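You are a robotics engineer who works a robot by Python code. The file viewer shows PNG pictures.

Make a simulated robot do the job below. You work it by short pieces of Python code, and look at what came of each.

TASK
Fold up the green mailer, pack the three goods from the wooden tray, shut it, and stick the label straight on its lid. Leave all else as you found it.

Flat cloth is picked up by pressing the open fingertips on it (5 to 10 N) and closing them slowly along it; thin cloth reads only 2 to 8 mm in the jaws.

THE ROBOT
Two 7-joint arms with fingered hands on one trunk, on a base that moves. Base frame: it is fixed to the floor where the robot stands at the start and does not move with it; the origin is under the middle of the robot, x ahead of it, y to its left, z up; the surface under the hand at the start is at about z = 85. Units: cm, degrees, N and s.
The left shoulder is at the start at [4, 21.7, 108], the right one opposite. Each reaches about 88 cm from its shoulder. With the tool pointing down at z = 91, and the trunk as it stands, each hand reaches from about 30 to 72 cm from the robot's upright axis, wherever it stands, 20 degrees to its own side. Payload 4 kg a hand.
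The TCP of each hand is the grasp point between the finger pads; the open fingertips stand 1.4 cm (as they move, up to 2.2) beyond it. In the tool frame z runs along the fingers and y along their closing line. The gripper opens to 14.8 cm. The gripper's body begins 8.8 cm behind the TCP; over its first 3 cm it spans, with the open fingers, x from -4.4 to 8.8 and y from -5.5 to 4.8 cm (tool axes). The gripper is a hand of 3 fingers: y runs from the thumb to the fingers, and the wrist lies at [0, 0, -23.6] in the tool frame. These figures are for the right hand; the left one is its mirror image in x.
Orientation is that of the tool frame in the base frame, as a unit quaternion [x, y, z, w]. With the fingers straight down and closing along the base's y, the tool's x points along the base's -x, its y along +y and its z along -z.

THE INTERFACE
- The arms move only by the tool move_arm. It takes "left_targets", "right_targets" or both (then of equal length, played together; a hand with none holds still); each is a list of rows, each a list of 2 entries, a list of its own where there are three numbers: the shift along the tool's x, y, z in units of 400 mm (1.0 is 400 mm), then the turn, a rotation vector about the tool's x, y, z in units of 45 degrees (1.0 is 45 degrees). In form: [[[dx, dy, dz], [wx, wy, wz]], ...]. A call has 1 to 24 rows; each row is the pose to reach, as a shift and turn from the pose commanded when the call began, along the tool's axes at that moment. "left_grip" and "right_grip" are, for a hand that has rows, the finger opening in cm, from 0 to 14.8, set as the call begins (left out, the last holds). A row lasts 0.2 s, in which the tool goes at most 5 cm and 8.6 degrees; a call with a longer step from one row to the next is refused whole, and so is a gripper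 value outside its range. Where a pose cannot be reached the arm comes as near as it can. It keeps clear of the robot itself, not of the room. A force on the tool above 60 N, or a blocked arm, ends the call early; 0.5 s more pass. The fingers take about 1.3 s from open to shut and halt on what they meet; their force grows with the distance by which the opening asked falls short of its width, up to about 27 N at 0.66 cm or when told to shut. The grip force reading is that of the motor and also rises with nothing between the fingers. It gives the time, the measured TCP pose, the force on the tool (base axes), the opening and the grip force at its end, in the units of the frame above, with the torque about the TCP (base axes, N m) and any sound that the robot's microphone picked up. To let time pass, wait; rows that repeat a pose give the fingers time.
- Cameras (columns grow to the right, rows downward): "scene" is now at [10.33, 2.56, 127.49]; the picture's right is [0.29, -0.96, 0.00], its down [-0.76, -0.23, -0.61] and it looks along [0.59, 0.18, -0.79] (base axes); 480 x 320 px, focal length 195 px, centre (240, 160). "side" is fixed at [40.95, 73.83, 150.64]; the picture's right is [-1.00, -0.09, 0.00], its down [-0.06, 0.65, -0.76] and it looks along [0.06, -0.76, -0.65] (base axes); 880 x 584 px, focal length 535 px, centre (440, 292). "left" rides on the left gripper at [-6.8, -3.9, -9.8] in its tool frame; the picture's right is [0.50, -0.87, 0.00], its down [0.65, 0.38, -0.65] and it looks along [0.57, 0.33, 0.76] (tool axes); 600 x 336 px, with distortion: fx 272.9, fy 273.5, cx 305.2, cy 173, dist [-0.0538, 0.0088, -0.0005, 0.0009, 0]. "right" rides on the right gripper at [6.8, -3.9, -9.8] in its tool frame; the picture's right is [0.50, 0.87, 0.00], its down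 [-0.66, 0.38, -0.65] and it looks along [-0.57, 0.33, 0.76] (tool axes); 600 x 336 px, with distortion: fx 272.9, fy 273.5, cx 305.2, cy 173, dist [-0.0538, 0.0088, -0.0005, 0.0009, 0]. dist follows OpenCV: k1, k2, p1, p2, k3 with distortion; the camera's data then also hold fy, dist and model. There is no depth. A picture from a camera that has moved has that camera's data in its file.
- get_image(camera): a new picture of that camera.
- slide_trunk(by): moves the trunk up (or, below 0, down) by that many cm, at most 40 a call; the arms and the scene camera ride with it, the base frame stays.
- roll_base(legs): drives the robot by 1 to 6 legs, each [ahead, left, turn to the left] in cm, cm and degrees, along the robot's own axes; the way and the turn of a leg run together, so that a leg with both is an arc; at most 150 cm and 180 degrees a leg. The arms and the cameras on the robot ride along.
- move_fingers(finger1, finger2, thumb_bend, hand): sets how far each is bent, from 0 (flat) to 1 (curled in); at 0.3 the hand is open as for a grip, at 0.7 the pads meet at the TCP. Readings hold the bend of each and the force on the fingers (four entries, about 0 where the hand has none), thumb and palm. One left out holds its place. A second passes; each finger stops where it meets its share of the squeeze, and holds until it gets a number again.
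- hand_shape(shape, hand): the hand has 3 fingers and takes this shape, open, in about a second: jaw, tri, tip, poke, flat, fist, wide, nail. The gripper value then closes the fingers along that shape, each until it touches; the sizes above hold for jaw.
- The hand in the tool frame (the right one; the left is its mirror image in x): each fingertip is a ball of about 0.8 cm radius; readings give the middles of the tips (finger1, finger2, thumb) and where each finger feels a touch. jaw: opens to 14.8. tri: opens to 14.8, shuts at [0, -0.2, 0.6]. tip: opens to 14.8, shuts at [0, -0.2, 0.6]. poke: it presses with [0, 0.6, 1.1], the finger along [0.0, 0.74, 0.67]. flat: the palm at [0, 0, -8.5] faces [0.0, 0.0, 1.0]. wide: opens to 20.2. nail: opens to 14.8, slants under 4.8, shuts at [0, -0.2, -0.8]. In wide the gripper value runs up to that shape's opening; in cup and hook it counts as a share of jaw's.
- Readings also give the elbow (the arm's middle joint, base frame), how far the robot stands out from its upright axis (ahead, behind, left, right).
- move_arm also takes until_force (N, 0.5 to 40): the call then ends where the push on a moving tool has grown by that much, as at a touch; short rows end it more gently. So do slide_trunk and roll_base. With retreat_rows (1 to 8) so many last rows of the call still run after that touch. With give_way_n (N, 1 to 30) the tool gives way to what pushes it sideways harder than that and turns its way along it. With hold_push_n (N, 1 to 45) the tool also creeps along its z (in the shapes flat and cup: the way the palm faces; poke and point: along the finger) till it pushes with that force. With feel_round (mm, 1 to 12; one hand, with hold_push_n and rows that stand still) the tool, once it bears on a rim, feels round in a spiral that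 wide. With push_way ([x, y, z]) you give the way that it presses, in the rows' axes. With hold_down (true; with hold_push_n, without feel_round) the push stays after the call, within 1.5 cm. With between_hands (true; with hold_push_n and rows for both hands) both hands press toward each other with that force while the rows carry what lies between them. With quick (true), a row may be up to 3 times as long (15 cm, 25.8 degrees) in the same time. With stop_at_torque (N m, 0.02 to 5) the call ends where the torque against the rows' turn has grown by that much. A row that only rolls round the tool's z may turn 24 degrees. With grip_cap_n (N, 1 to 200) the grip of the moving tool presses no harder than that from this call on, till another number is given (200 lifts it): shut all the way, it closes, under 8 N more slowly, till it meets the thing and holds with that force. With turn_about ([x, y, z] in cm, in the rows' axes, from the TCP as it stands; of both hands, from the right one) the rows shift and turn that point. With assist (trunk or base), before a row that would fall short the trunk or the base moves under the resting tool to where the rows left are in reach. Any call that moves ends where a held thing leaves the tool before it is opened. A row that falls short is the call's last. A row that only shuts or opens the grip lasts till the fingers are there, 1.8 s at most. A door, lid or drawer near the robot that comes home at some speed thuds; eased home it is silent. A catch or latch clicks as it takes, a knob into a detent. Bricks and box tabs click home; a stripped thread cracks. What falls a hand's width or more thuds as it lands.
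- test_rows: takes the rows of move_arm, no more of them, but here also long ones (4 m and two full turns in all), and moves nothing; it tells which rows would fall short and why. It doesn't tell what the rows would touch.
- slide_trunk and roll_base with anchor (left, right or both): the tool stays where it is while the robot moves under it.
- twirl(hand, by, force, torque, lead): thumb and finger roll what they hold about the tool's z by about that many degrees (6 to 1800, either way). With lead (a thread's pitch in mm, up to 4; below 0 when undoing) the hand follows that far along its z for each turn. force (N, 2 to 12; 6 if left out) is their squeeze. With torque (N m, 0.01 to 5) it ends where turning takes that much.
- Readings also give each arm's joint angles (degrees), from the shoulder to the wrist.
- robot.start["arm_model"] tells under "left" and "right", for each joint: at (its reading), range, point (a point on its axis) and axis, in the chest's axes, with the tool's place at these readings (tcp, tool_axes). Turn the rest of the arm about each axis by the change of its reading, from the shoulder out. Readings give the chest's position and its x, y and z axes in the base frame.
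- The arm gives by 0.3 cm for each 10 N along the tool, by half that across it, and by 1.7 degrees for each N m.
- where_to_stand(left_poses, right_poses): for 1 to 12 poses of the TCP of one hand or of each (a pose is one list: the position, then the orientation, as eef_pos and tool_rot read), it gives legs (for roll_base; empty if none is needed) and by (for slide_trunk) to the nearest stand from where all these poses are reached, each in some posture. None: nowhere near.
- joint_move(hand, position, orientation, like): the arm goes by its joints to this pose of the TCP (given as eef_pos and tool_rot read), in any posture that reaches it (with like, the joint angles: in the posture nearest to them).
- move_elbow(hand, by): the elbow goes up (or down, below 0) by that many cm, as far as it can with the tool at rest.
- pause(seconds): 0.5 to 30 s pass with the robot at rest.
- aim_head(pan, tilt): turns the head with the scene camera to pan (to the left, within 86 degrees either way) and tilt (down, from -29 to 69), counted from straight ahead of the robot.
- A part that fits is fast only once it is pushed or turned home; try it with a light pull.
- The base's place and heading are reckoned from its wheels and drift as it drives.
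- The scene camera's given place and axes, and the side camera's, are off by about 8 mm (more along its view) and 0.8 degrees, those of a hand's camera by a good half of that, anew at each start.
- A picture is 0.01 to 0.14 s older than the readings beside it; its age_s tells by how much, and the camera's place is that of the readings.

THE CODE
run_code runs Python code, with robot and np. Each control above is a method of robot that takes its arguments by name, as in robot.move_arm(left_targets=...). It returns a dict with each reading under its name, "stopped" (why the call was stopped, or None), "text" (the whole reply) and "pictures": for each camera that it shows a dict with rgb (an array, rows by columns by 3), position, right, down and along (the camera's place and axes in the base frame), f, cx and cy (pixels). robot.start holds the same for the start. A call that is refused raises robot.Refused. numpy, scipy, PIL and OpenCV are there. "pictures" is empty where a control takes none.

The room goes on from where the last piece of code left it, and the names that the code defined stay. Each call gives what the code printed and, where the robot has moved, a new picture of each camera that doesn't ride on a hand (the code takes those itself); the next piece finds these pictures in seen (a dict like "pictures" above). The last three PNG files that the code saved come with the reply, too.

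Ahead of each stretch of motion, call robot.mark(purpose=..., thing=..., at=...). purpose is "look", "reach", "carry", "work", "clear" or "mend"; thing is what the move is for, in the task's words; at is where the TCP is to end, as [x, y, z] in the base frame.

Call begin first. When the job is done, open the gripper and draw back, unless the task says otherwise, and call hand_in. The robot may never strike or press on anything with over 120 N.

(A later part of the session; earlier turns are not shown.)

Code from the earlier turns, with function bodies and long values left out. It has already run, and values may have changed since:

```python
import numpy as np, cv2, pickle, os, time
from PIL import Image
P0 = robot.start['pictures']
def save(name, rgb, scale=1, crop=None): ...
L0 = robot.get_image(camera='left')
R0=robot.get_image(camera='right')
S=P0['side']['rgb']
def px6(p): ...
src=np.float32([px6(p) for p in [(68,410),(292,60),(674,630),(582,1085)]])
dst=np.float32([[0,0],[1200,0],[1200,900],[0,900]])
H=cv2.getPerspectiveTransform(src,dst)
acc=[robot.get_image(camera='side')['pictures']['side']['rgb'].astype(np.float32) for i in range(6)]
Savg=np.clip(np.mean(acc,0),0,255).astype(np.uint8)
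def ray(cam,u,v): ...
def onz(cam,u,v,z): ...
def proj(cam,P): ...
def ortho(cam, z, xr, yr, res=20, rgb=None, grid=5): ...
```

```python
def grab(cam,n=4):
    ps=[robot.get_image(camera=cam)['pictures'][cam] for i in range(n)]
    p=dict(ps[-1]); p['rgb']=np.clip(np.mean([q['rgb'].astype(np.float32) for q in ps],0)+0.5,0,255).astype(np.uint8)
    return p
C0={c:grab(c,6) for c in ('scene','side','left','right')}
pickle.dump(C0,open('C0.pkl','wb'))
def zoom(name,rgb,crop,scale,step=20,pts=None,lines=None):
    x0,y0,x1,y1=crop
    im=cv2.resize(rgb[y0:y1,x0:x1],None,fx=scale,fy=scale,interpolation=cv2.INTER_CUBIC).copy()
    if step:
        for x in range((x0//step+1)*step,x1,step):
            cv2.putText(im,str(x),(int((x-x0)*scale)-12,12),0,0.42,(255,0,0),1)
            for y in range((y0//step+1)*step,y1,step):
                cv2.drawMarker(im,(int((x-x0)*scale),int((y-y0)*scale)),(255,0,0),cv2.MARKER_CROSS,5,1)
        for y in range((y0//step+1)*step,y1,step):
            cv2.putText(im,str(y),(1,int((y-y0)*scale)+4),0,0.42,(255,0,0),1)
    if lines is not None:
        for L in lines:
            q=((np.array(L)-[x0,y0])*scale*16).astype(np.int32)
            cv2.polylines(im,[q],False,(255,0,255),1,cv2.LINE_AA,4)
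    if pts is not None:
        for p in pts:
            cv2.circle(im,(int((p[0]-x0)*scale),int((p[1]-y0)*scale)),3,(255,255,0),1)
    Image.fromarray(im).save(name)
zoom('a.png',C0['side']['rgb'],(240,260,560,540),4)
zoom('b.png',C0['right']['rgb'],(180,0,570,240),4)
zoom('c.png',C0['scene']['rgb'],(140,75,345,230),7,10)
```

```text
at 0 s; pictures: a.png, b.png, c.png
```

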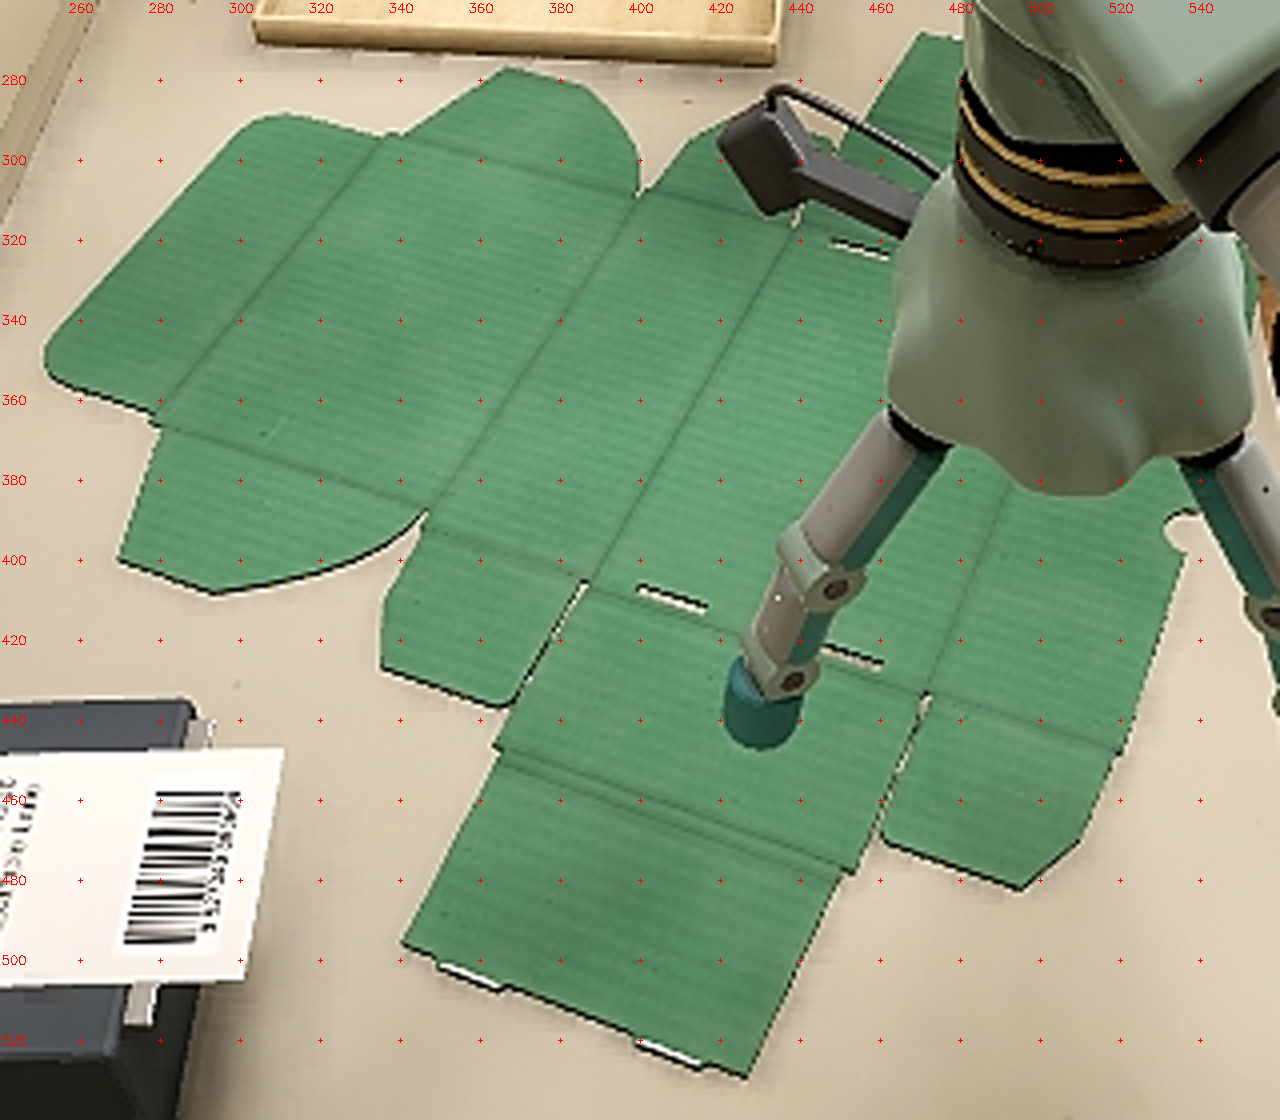

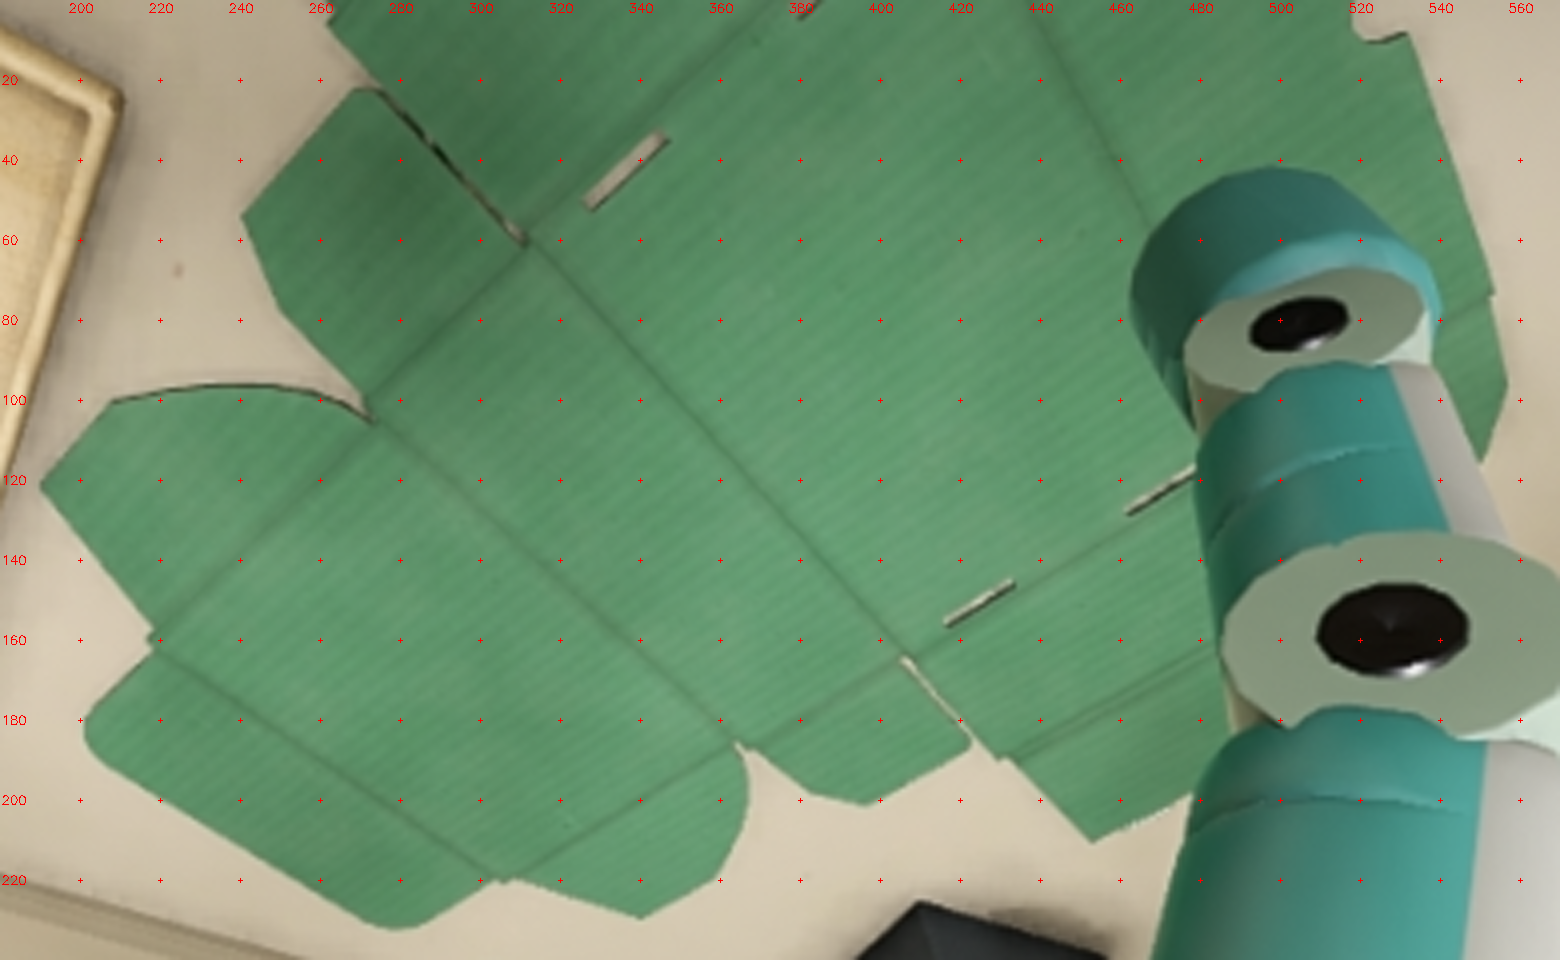

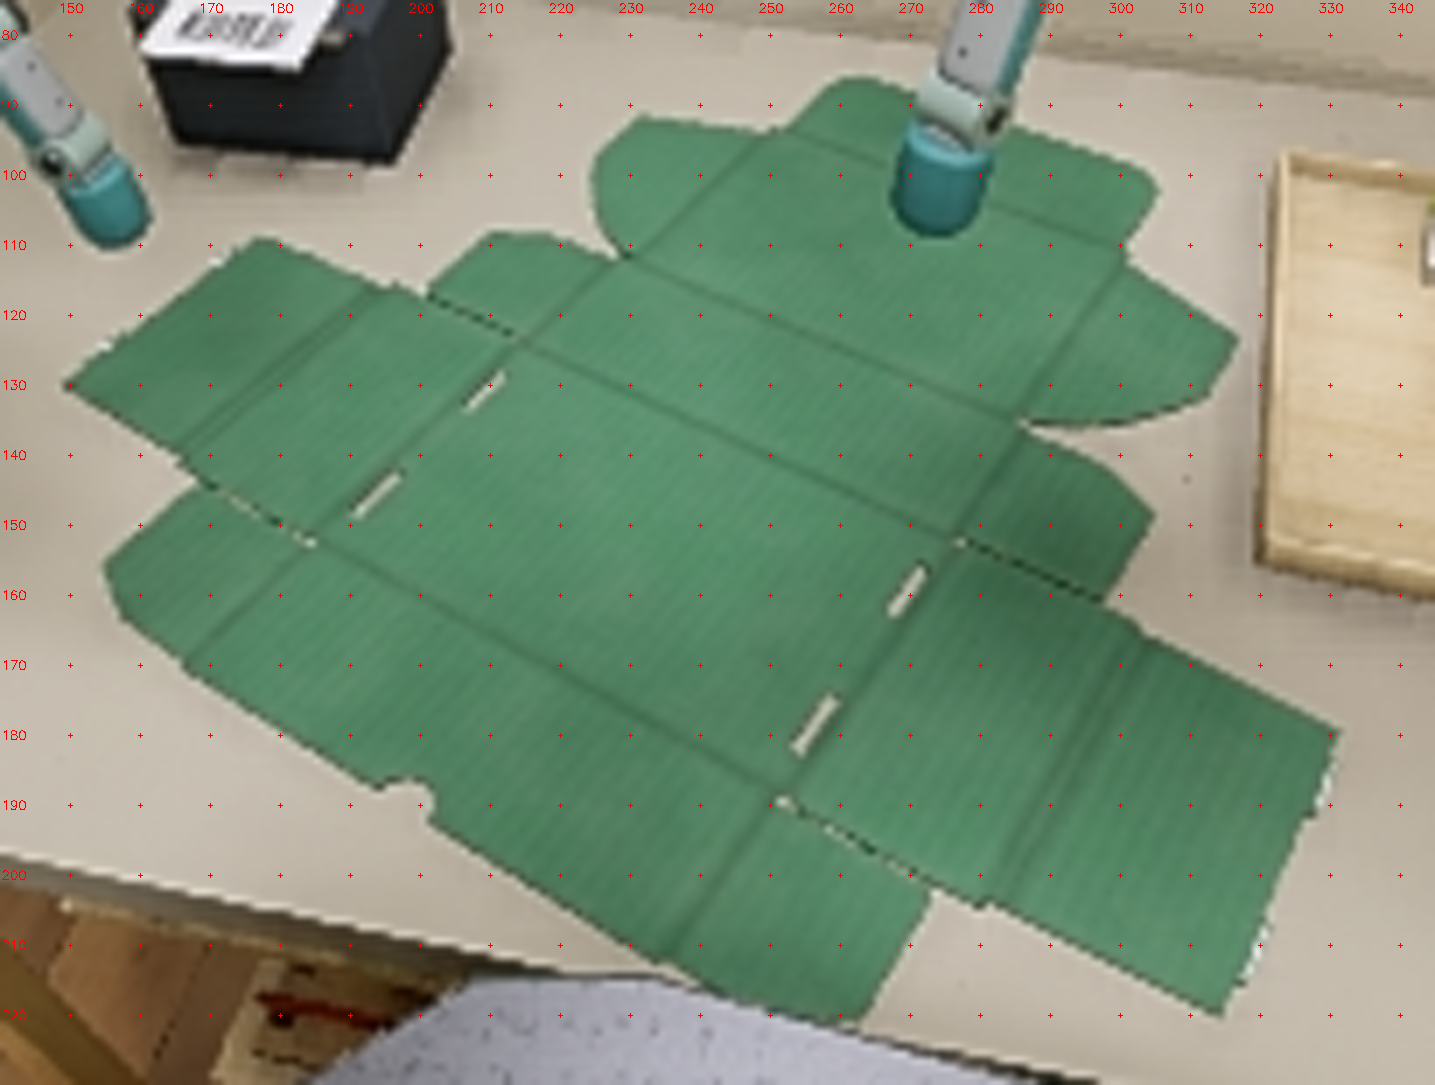

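```python
from scipy.optimize import least_squares
from scipy.spatial.transform import Rotation as Rot
obs={}
def add(cam,org,sc,d):
    for k,p in d.items(): obs.setdefault(k,{})[cam]=np.array([org[0]+p[0]/sc,org[1]+p[1]/sc])
add('side',(240,260),4,dict(bBL=(588,582),bFL=(929,695),bBR=(794,226),sLBb=(638,589),sLBf=(706,608),sLFf=(882,666),sRBb=(832,243),
 hL=(428,510),hR=(637,196),lidL=(149,422),lidR=(396,132),dLf=(118,560),dLb=(216,594),dRf=(508,68),dRb=(582,86),eBL=(381,668),eBLc=(383,603),
 wLb=(493,746),wLf=(853,874),iLb=(402,944),iLf=(746,1077),eFL=(1020,890),eFLc=(1078,842),fL=(1121,754),iRb=(922,33),nL=(1186,553)))
add('right',(180,0),4,dict(bBL=(903,657),bBR=(526,244),sLBb=(946,624),sLBf=(1014,583),sLFb=(1127,513),sRBb=(588,207),sRBf=(663,136),hL=(737,742),hR=(377,424),
 lidL=(502,883),lidR=(146,638),dLf=(641,918),dLb=(718,877),dRf=(39,486),dRb=(111,401),eBL=(867,805),eBLc=(811,793),eBR=(241,216),eBRc=(279,309),wLb=(997,760),iLb=(1093,842),wRb=(326,23),fL=(1494,294),eFLc=(1508,384),nL=(1408,33)))
add('scene',(140,75),7,dict(bBL=(517,336),bFL=(315,542),bBR=(957,541),bFR=(777,799),sLBb=(502,374),sLBf=(468,409),sLFb=(400,476),sLFf=(355,515),sRBb=(924,567),sRBf=(893,615),sRFb=(833,698),sRFf=(797,752),
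 hL=(630,259),hR=(1018,421),lidR=(1129,249),dLf=(640,116),dLb=(594,159),dRf=(1240,340),dRb=(1208,400),eBL=(487,233),eBLc=(552,233),eBR=(1155,515),eBRc=(1108,465),wLb=(390,283),wLf=(177,462),iLb=(259,237),iLf=(62,385),
 wRb=(1140,625),wRf=(981,909),iRb=(1340,732),iRf=(1219,1016),eFL=(104,567),eFLc=(121,617),fL=(184,668),fR=(660,963),nL=(378,790),nR=(427,821)))
add('left',(0,0),2,dict(eFL=(645,101),eFLc=(700,114),fL=(773,107),nL=(973,62),nR=(1021,52),iLf=(421,18)))
def corr(cam,d):
    # d: 3 shift in cam axes, 3 rotvec (deg) in cam axes
    A=np.stack([cam['right'],cam['down'],cam['along']],1)
    A2=A@Rot.from_rotvec(np.radians(d[3:6])).as_matrix()
    c=dict(cam); c['position']=np.array(cam['position'])+A@d[:3]; c['right'],c['down'],c['along']=A2.T
    return c
cams=['scene','side','left','right']; names=list(obs)
sig={'scene':(0.6,0.6),'side':(0.6,0.6),'left':(0.3,0.35),'right':(0.3,0.35)}
basepts=[n for n in names if n[0] in 'bs']
def res(x):
    r=[]; cs={}
    for i,c in enumerate(cams):
        d=x[6*i:6*i+6]; cs[c]=corr(C0[c],d); r+=list(d[:3]/sig[c][0])+list(d[3:]/sig[c][1])
    z0=x[24]; P=x[25:].reshape(-1,3); r.append((z0-85.2)/1.0)
    for n,p in zip(names,P):
        for c,uv in obs[n].items(): r+=list((proj(cs[c],p)[0]-uv)/0.4)
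        r.append((p[2]-z0)/(0.01 if n in basepts else 1.5))
    return np.array(r)
x0=np.concatenate([np.zeros(24),[85.2]]+[onz(C0[list(obs[n])[0]],*list(obs[n].values())[0],85.2) for n in names])
s=least_squares(res,x0,loss='soft_l1')
np.set_printoptions(precision=2,suppress=True,linewidth=160)
DC={c:s.x[6*i:6*i+6] for i,c in enumerate(cams)}
print(DC, s.x[24], np.sqrt(np.mean(s.fun**2)))
PT=dict(zip(names,s.x[25:].reshape(-1,3)))
ctr=np.mean([PT[k] for k in('bBL','bFL','bBR','bFR')],0)
uL=(PT['bBL']+PT['bFL']-PT['bBR']-PT['bFR']); uL/=np.linalg.norm(uL); yaw=np.degrees(np.arctan2(-uL[0],uL[1]))
print(ctr,yaw)
Rb=Rot.from_euler('z',yaw,degrees=True).as_matrix()
for n in names: print(n,len(obs[n]),PT[n],(PT[n]-ctr)@Rb)
```

```text
{'scene': array([-0.37, -0.17,  1.31, -0.37, -0.06,  0.47]), 'side': array([ 0.86,  0.02, -0.29,  0.17, -0.37, -0.04]), 'left': array([-0.02, -0.05, -0.63,  0.13, -0.08,  0.15]), 'right': array([ 0.02, -0.26, -0.03,  0.13,  0.1 , -0.17])} 84.91523128004502 0.5966612147422905
[43.4  15.59 84.91] -16.32202885388252
bBL 3 [52.99 23.88 84.91] [ 6.88 10.65 -0.  ]
bFL 2 [39.81 27.83 84.91] [-6.88 10.73 -0.  ]
bBR 3 [47.01  3.38 84.91] [  6.9  -10.71   0.  ]
sLBb 3 [51.01 24.08 84.91] [ 4.92 10.28 -0.  ]
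sLBf 3 [48.35 24.78 84.92] [ 2.17 10.21  0.  ]
sLFf 2 [41.57 26.77 84.92] [-4.89 10.21  0.  ]
sRBb 3 [45.24  4.37 84.92] [  4.92 -10.25   0.  ]
hL 3 [59.78 21.03 84.92] [14.2   9.82  0.  ]
hR 3 [54.32  2.11 84.97] [14.27 -9.87  0.05]
lidL 2 [72.38 17.28 84.71] [27.34  9.76 -0.2 ]
lidR 3 [66.53 -1.55 84.94] [27.02 -9.96  0.02]
dLf 3 [71.27 24.33 84.75] [24.3  16.22 -0.17]
dLb 3 [66.99 25.61 84.79] [19.83 16.24 -0.13]
dRf 3 [62.14 -6.86 84.83] [ 24.3  -16.28  -0.09]
dRb 3 [57.98 -5.68 84.77] [ 19.97 -16.32  -0.15]
eBL 3 [59.94 28.36 84.78] [12.29 16.9  -0.13]
eBLc 3 [60.51 25.57 84.93] [13.62 14.38  0.01]
wLb 3 [55.17 31.28 84.8 ] [ 6.89 18.36 -0.12]
wLf 2 [42.05 35.2  84.95] [-6.8  18.44  0.03]
iLb 3 [56.63 38.98 84.84] [ 6.13 26.16 -0.08]
iLf 3 [44.88 42.39 84.86] [-6.11 26.14 -0.06]
eFL 3 [36.4  35.27 84.88] [-12.24  16.91  -0.03]
eFLc 4 [34.42 33.21 84.84] [-13.57  14.38  -0.08]
fL 4 [32.95 29.8  84.9 ] [-14.02  10.69  -0.01]
iRb 2 [ 41.91 -11.26  84.96] [  6.12 -26.19   0.05]
nL 4 [30.24 20.61 85.  ] [-14.03   1.12   0.08]
sLFb 2 [44.23 26.07 84.92] [-2.14 10.29  0.  ]
sRBf 2 [42.62  5.12 84.92] [  2.2  -10.27   0.  ]
eBR 2 [50.36 -4.11 85.01] [ 12.22 -16.95   0.1 ]
eBRc 2 [52.2  -2.09 85.37] [ 13.42 -14.5    0.45]
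wRb 2 [44.72 -4.03 84.97] [  6.79 -18.46   0.05]
bFR 1 [33.77  7.29 84.92] [ -6.9  -10.68   0.  ]
sRFb 1 [38.35  6.36 84.92] [ -2.25 -10.28   0.  ]
sRFf 1 [35.79  7.07 84.92] [ -4.91 -10.32   0.  ]
wRf 1 [31.7  -0.12 84.92] [ -6.81 -18.37   0.  ]
iRf 1 [30.22 -7.78 84.92] [ -6.07 -26.13   0.  ]
fR 1 [27.01  9.4  84.92] [-13.98 -10.55   0.  ]
nR 2 [29.6  18.48 85.02] [-14.05  -1.1    0.11]
at 0 s; pictures: none, as the robot has not moved
```

```python
CC={c:corr(C0[c],DC[c]) for c in C0}
zoom('a.png',C0['side']['rgb'],(405,270,600,470),6,20)
zoom('b.png',C0['side']['rgb'],(380,90,530,235),8,10)
save('c.png',ortho(CC['side'],85,(-30,90),(-70,60),9,grid=10))
```

```text
at 0 s; pictures: a.png, b.png, c.png
```

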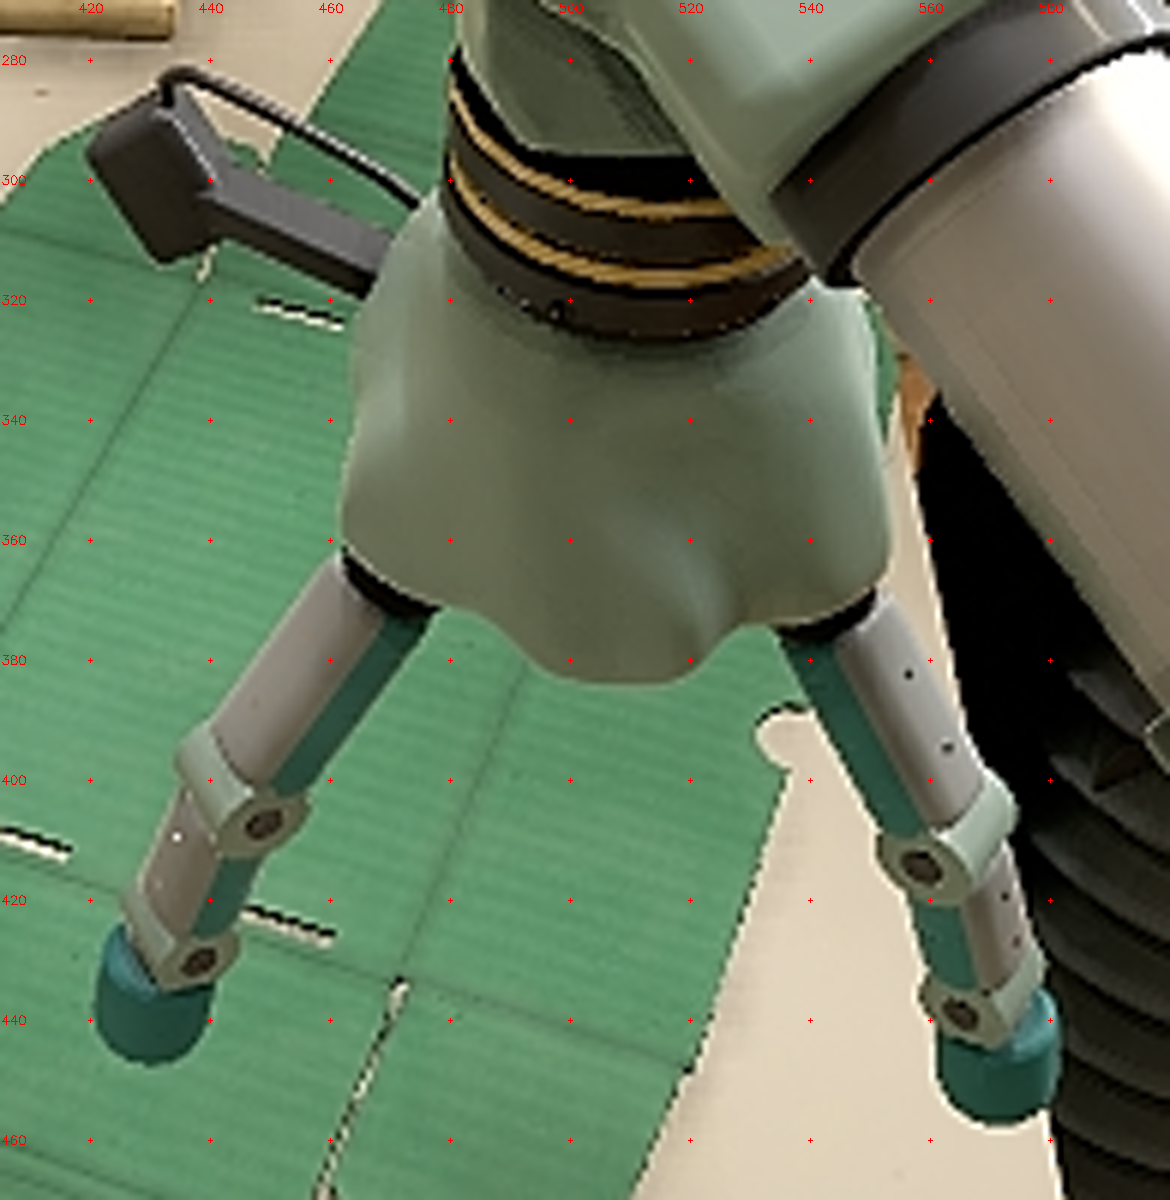

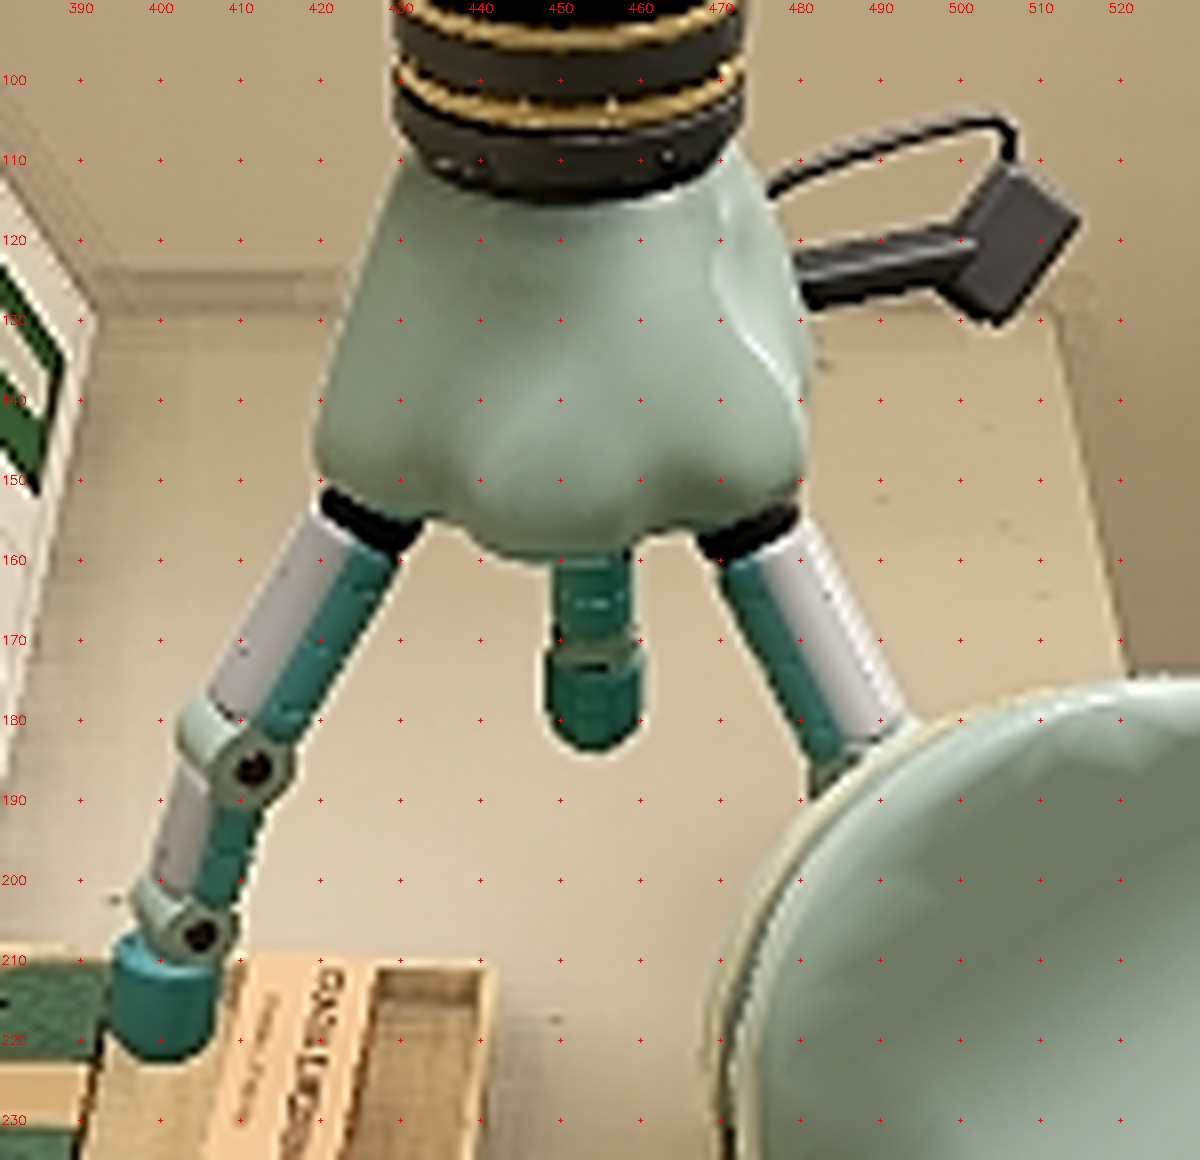

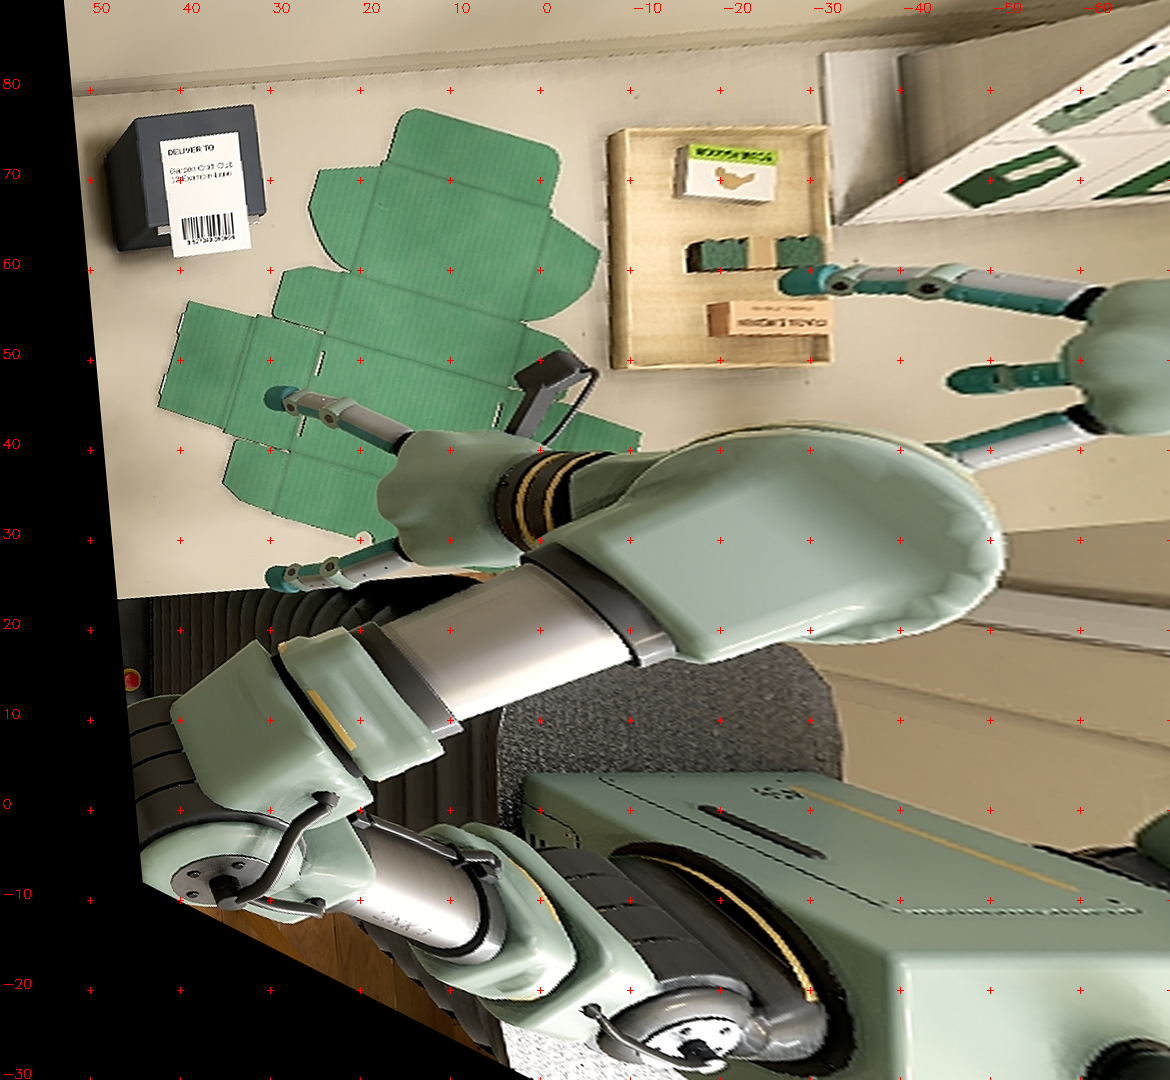

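```python
st=robot.start
def pose(r,h): return np.array(r[h+'_eef_pos'],float), Rot.from_quat(r[h+'_tool_rot']).as_matrix()
pL,RL=pose(st,'left'); pR,RR=pose(st,'right')
def inplane(cam,uv,p,R,ang,off):
    e=np.array([np.cos(np.radians(ang)),np.sin(np.radians(ang)),0]); n=np.cross([0,0,1],e)
    o,d=ray(cam,*uv); o=R.T@(o-p); d=R.T@d
    off=off*np.sign(o@n); t=(off-o@n)/(d@n); q=o+t*d
    return np.array([q@e,q[2]])
for nm,(u,v),off in [('pip',(263,822),0.95),('dip',(198,962),0.85),('mcp',(392,585),0),('tipend',(150,1062),0)]:
    print('L f1',nm,inplane(CC['side'],(405+u/6,270+v/6),pL,RL,150,off))
for nm,(u,v),off in [('pip',(921,866),0.95),('dip',(960,1012),0.85),('mcp',(826,615),0)]:
    print('L f2',nm,inplane(CC['side'],(405+u/6,270+v/6),pL,RL,30,off))
for nm,(u,v),off in [('pip',(254,768),0.95),('dip',(200,936),0.85),('mcp',(372,520),0)]:
    print('R f2',nm,inplane(CC['side'],(380+u/8,90+v/8),pR,RR,150,off))
for c,p,R,r,h in [('left',pL,RL,st,'left'),('right',pR,RR,st,'right')]:
    for t in r[h+'_fingertips']:
        w=p+R@np.array(t); print(h,w,proj(CC['side'],w),proj(CC['scene'],w))
def tri(*a):
    A=np.zeros((3,3));b=np.zeros(3)
    for cam,uv in a:
        o,d=ray(cam,*uv); M=np.eye(3)-np.outer(d,d); A+=M;b+=M@o
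    p=np.linalg.solve(A,b)
    return p,[np.round(proj(c,p)[0]-uv,1) for c,uv in a]
zoom('a.png',C0['side']['rgb'],(160,420,330,570),7,10)
zoom('b.png',C0['scene']['rgb'],(150,52,215,105),16,5)
zoom('c.png',C0['right']['rgb'],(370,215,480,305),10,10)
```

```text
L f1 pip [ 6.53 -4.7 ]
L f1 dip [ 7.69 -1.36]
L f1 mcp [ 3.76 -8.29]
L f1 tipend [8.28 2.42]
L f2 pip [ 6.96 -5.06]
L f2 dip [ 8.11 -1.85]
L f2 mcp [ 4.3  -8.55]
R f2 pip [ 6.57 -4.86]
R f2 dip [ 7.75 -1.59]
R f2 mcp [ 3.73 -8.7 ]
left [ 44.28  40.81 102.34] [[430.44 436.69]] [[124.97  78.18]]
left [ 30.11  40.83 102.34] [[565.54 447.03]] [[ 78.15 117.05]]
left [ 37.2   28.56 102.37] [[498.24 356.04]] [[155.34 105.56]]
right [ 38.18   5.56 106.92] [[494.92 222.  ]] [[273.33 103.02]]
right [ 52.39   5.46 106.89] [[401.05 217.53]] [[286.35  62.18]]
right [ 45.22  -6.77 106.99] [[453.87 179.82]] [[351.4   90.59]]
at 0 s; pictures: a.png, b.png, c.png
```

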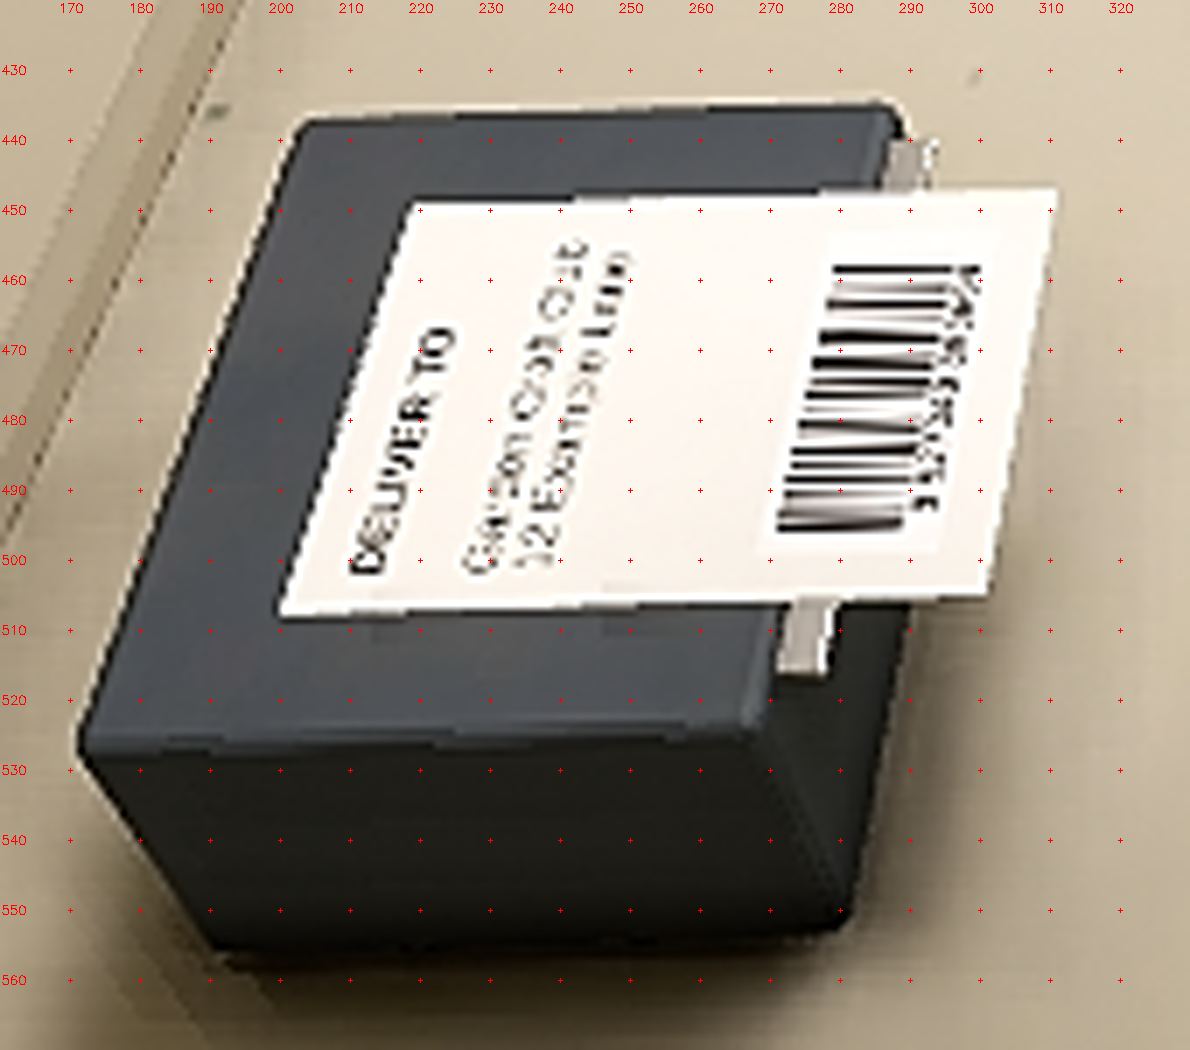

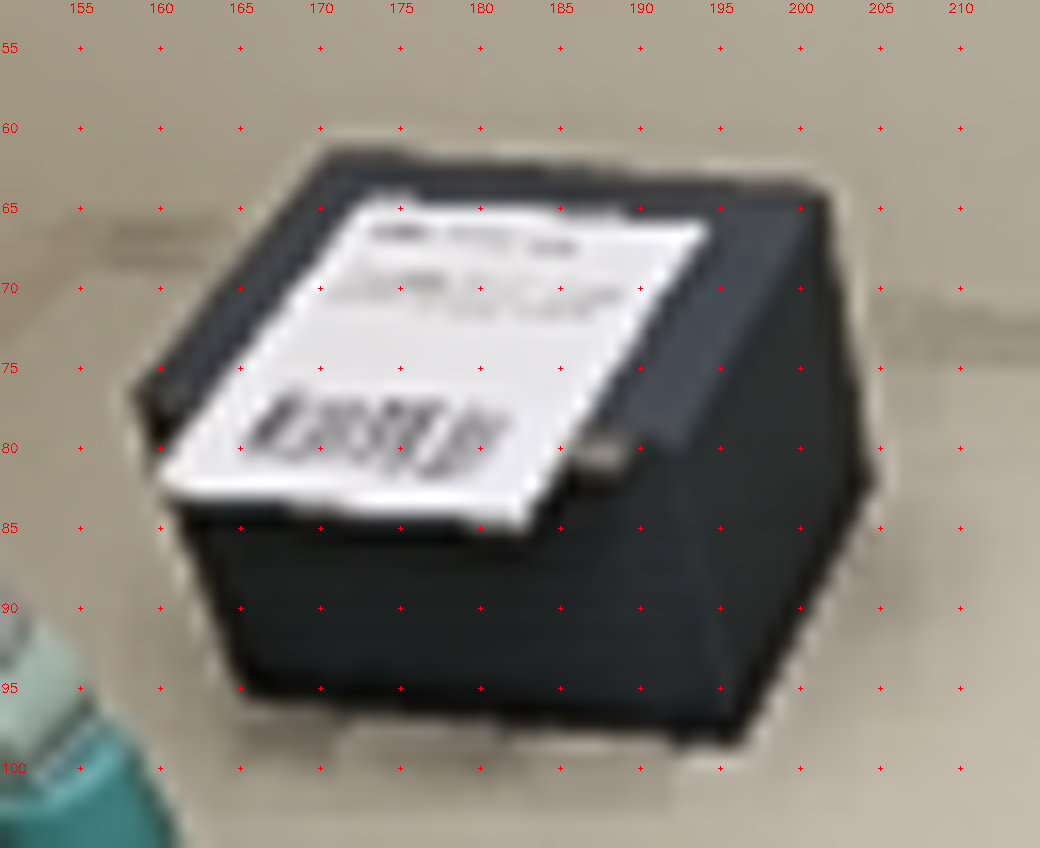

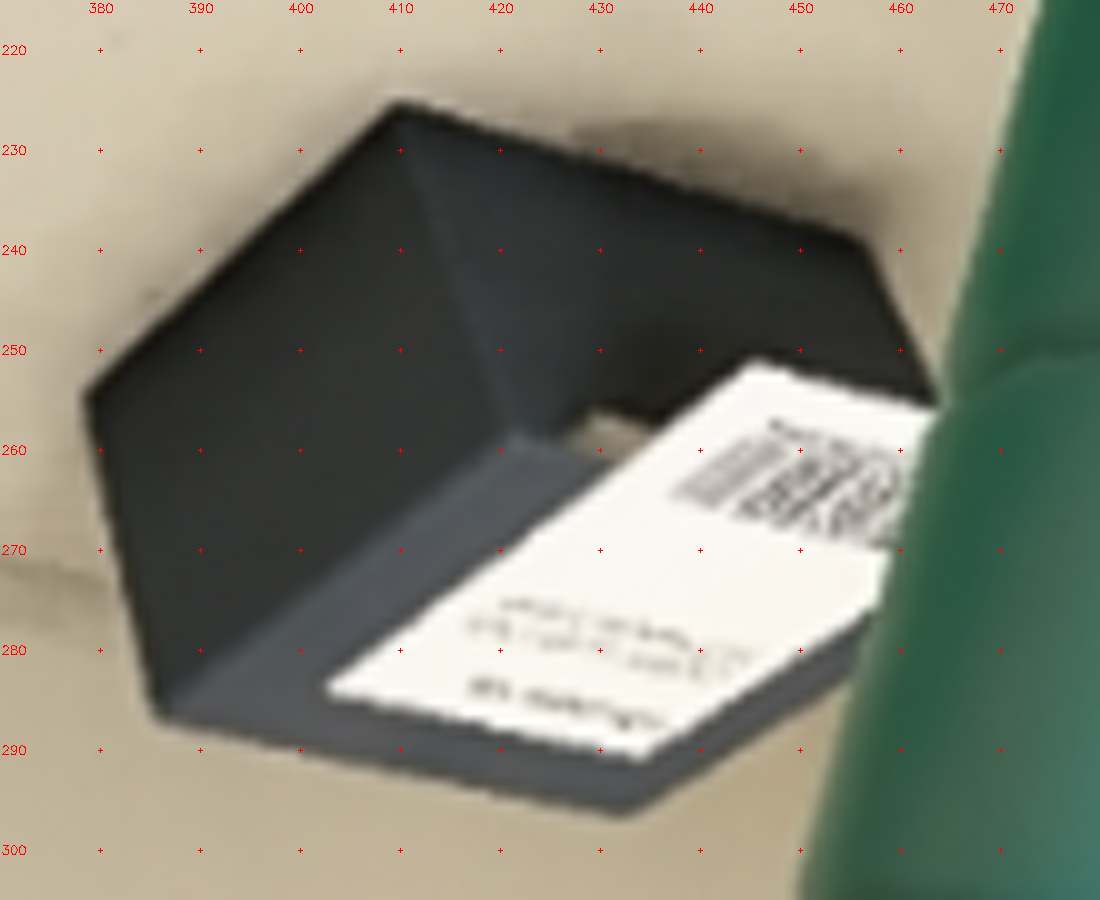

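```python
sa=lambda u,v:(CC['side'],np.array([160+u/7,420+v/7]))
sb=lambda u,v:(CC['scene'],np.array([150+u/16,52+v/16]))
sc=lambda u,v:(CC['right'],np.array([370+u/10,215+v/10]))
LAB={}
for n,a in dict(nearR=(sa(1058,189),sb(524,527),sc(755,358)),nearL=(sa(988,595),sb(152,490)),farR=(sa(414,201),sb(712,226),sc(325,690)),farL=(sa(278,616),sb(366,198),sc(645,760)),
   dTopFarR=(sa(300,118),sb(826,192),sc(155,720)),dTopFarL=(sa(76,752),sb(328,148),sc(630,820)),dTopNearL=(sa(755,728),sb(130,392)),dBotNearL=(sa(850,922),sb(245,695),sc(865,240)),dBotNearR=(sb(742,745),sc(398,100))).items():
    p,e=tri(*a); LAB[n]=p; print(n,p,e)
AM=st['arm_model']
def fk(h,q):
    m=AM[h]; R=np.eye(3); t=np.zeros(3); pts=[];axs=[]
    for i in range(7):
        a=np.array(m['axis'][i]); a/=np.linalg.norm(a); p=np.array(m['point'][i])
        pts.append(R@p+t); axs.append(R@a)
        Ri=Rot.from_rotvec(a*np.radians(q[i]-m['at'][i])).as_matrix()
        t=R@(p-Ri@p)+t; R=R@Ri
    return R@np.array(m['tcp'])+t, R@np.array(m['tool_axes']).T, np.array(pts), np.array(axs)
for h in('left','right'):
    p,R,pts,axs=fk(h,st[h+'_joint angles']); Cx=np.array(st['chest axes']).T
    print(Cx@p+st['chest position'],st[h+'_eef_pos'],Cx@pts[3]+st['chest position'],st[h+'_elbow'])
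    print(np.linalg.norm(pts[3]-pts[1]),np.linalg.norm(pts[5]-pts[3]))
    print(fk(h,np.zeros(7))[2:], fk(h,np.zeros(7))[0])
zoom('a.png',C0['side']['rgb'],(295,195,455,285),8,10)
zoom('b.png',C0['scene']['rgb'],(312,88,422,180),11,10)
zoom('c.png',C0['right']['rgb'],(0,0,220,200),5,20)
```

```text
nearR [60.   36.64 92.07] [array([0.5, 0.1]), array([-0.1, -0.1]), array([-0.5,  0.1])]
nearL [59.08 44.33 92.11] [array([0.1, 0.1]), array([ 0., -0.])]
farR [71.55 37.91 92.23] [array([-0. , -0.6]), array([-0.4,  0. ]), array([-0.5, -0.2])]
farL [70.59 45.75 92.25] [array([-0.1, -0.3]), array([-0.1,  0. ]), array([-0.1, -0.1])]
dTopFarR [74.41 36.34 91.93] [array([0.4, 0.3]), array([-0. , -0.3]), array([-0.2, -0.2])]
dTopFarL [72.99 48.1  91.95] [array([-0.1, -0.4]), array([-0.1, -0.1]), array([-0.2, -0.2])]
dTopNearL [62.25 46.78 92.03] [array([-0.3, -0.4]), array([-0.1,  0.1])]
dBotNearL [62.2  46.63 84.83] [array([-0.4, -0.6]), array([-0.2,  0.2]), array([-0.1, -0. ])]
dBotNearR [63.56 34.92 84.9 ] [array([0., 0.]), array([-0. ,  0.1])]
[ 36.81  36.64 103.12] [37.18, 36.72, 102.93] [ 18.96  54.57 114.73] [19.0, 54.48, 114.85]
36.649378271124014 27.936350677086555
(array([[  3.56,  14.45,   0.12],
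       [  3.56,  21.47,   0.13],
       [  3.61,  21.48, -10.82],
       [  6.72,  21.53, -36.38],
       [  3.75,  21.55, -45.28],
       [  3.83,  21.59, -64.17],
       [  3.85,  21.61, -69.67]]), array([[ 0.  , -1.  , -0.  ],
       [ 1.  ,  0.  ,  0.  ],
       [-0.  , -0.  ,  1.  ],
       [ 0.  , -1.  , -0.  ],
       [-0.  , -0.  ,  1.  ],
       [-0.  , -0.87,  0.5 ],
       [-0.  , -0.  ,  1.  ]])) [  3.93  21.64 -87.74]
[ 44.82   1.43 107.69] [45.3, 1.45, 107.54] [ 36.39 -24.5  124.78] [36.56, -24.38, 124.93]
36.64672707494575 27.938319654053803
(array([[  3.56, -14.83,   0.07],
       [  3.56, -21.85,   0.06],
       [  3.61, -21.83, -10.91],
       [  6.72, -21.79, -36.45],
       [  3.74, -21.76, -45.36],
       [  3.81, -21.73, -64.24],
       [  3.84, -21.72, -69.74]]), array([[ 0.  , -1.  , -0.  ],
       [-1.  ,  0.  , -0.  ],
       [ 0.  ,  0.  , -1.  ],
       [-0.  , -1.  , -0.  ],
       [ 0.  ,  0.  , -1.  ],
       [ 0.  , -0.87, -0.5 ],
       [ 0.  ,  0.  , -1.  ]])) [  3.91 -21.7  -87.81]
at 0 s; pictures: a.png, b.png, c.png
```

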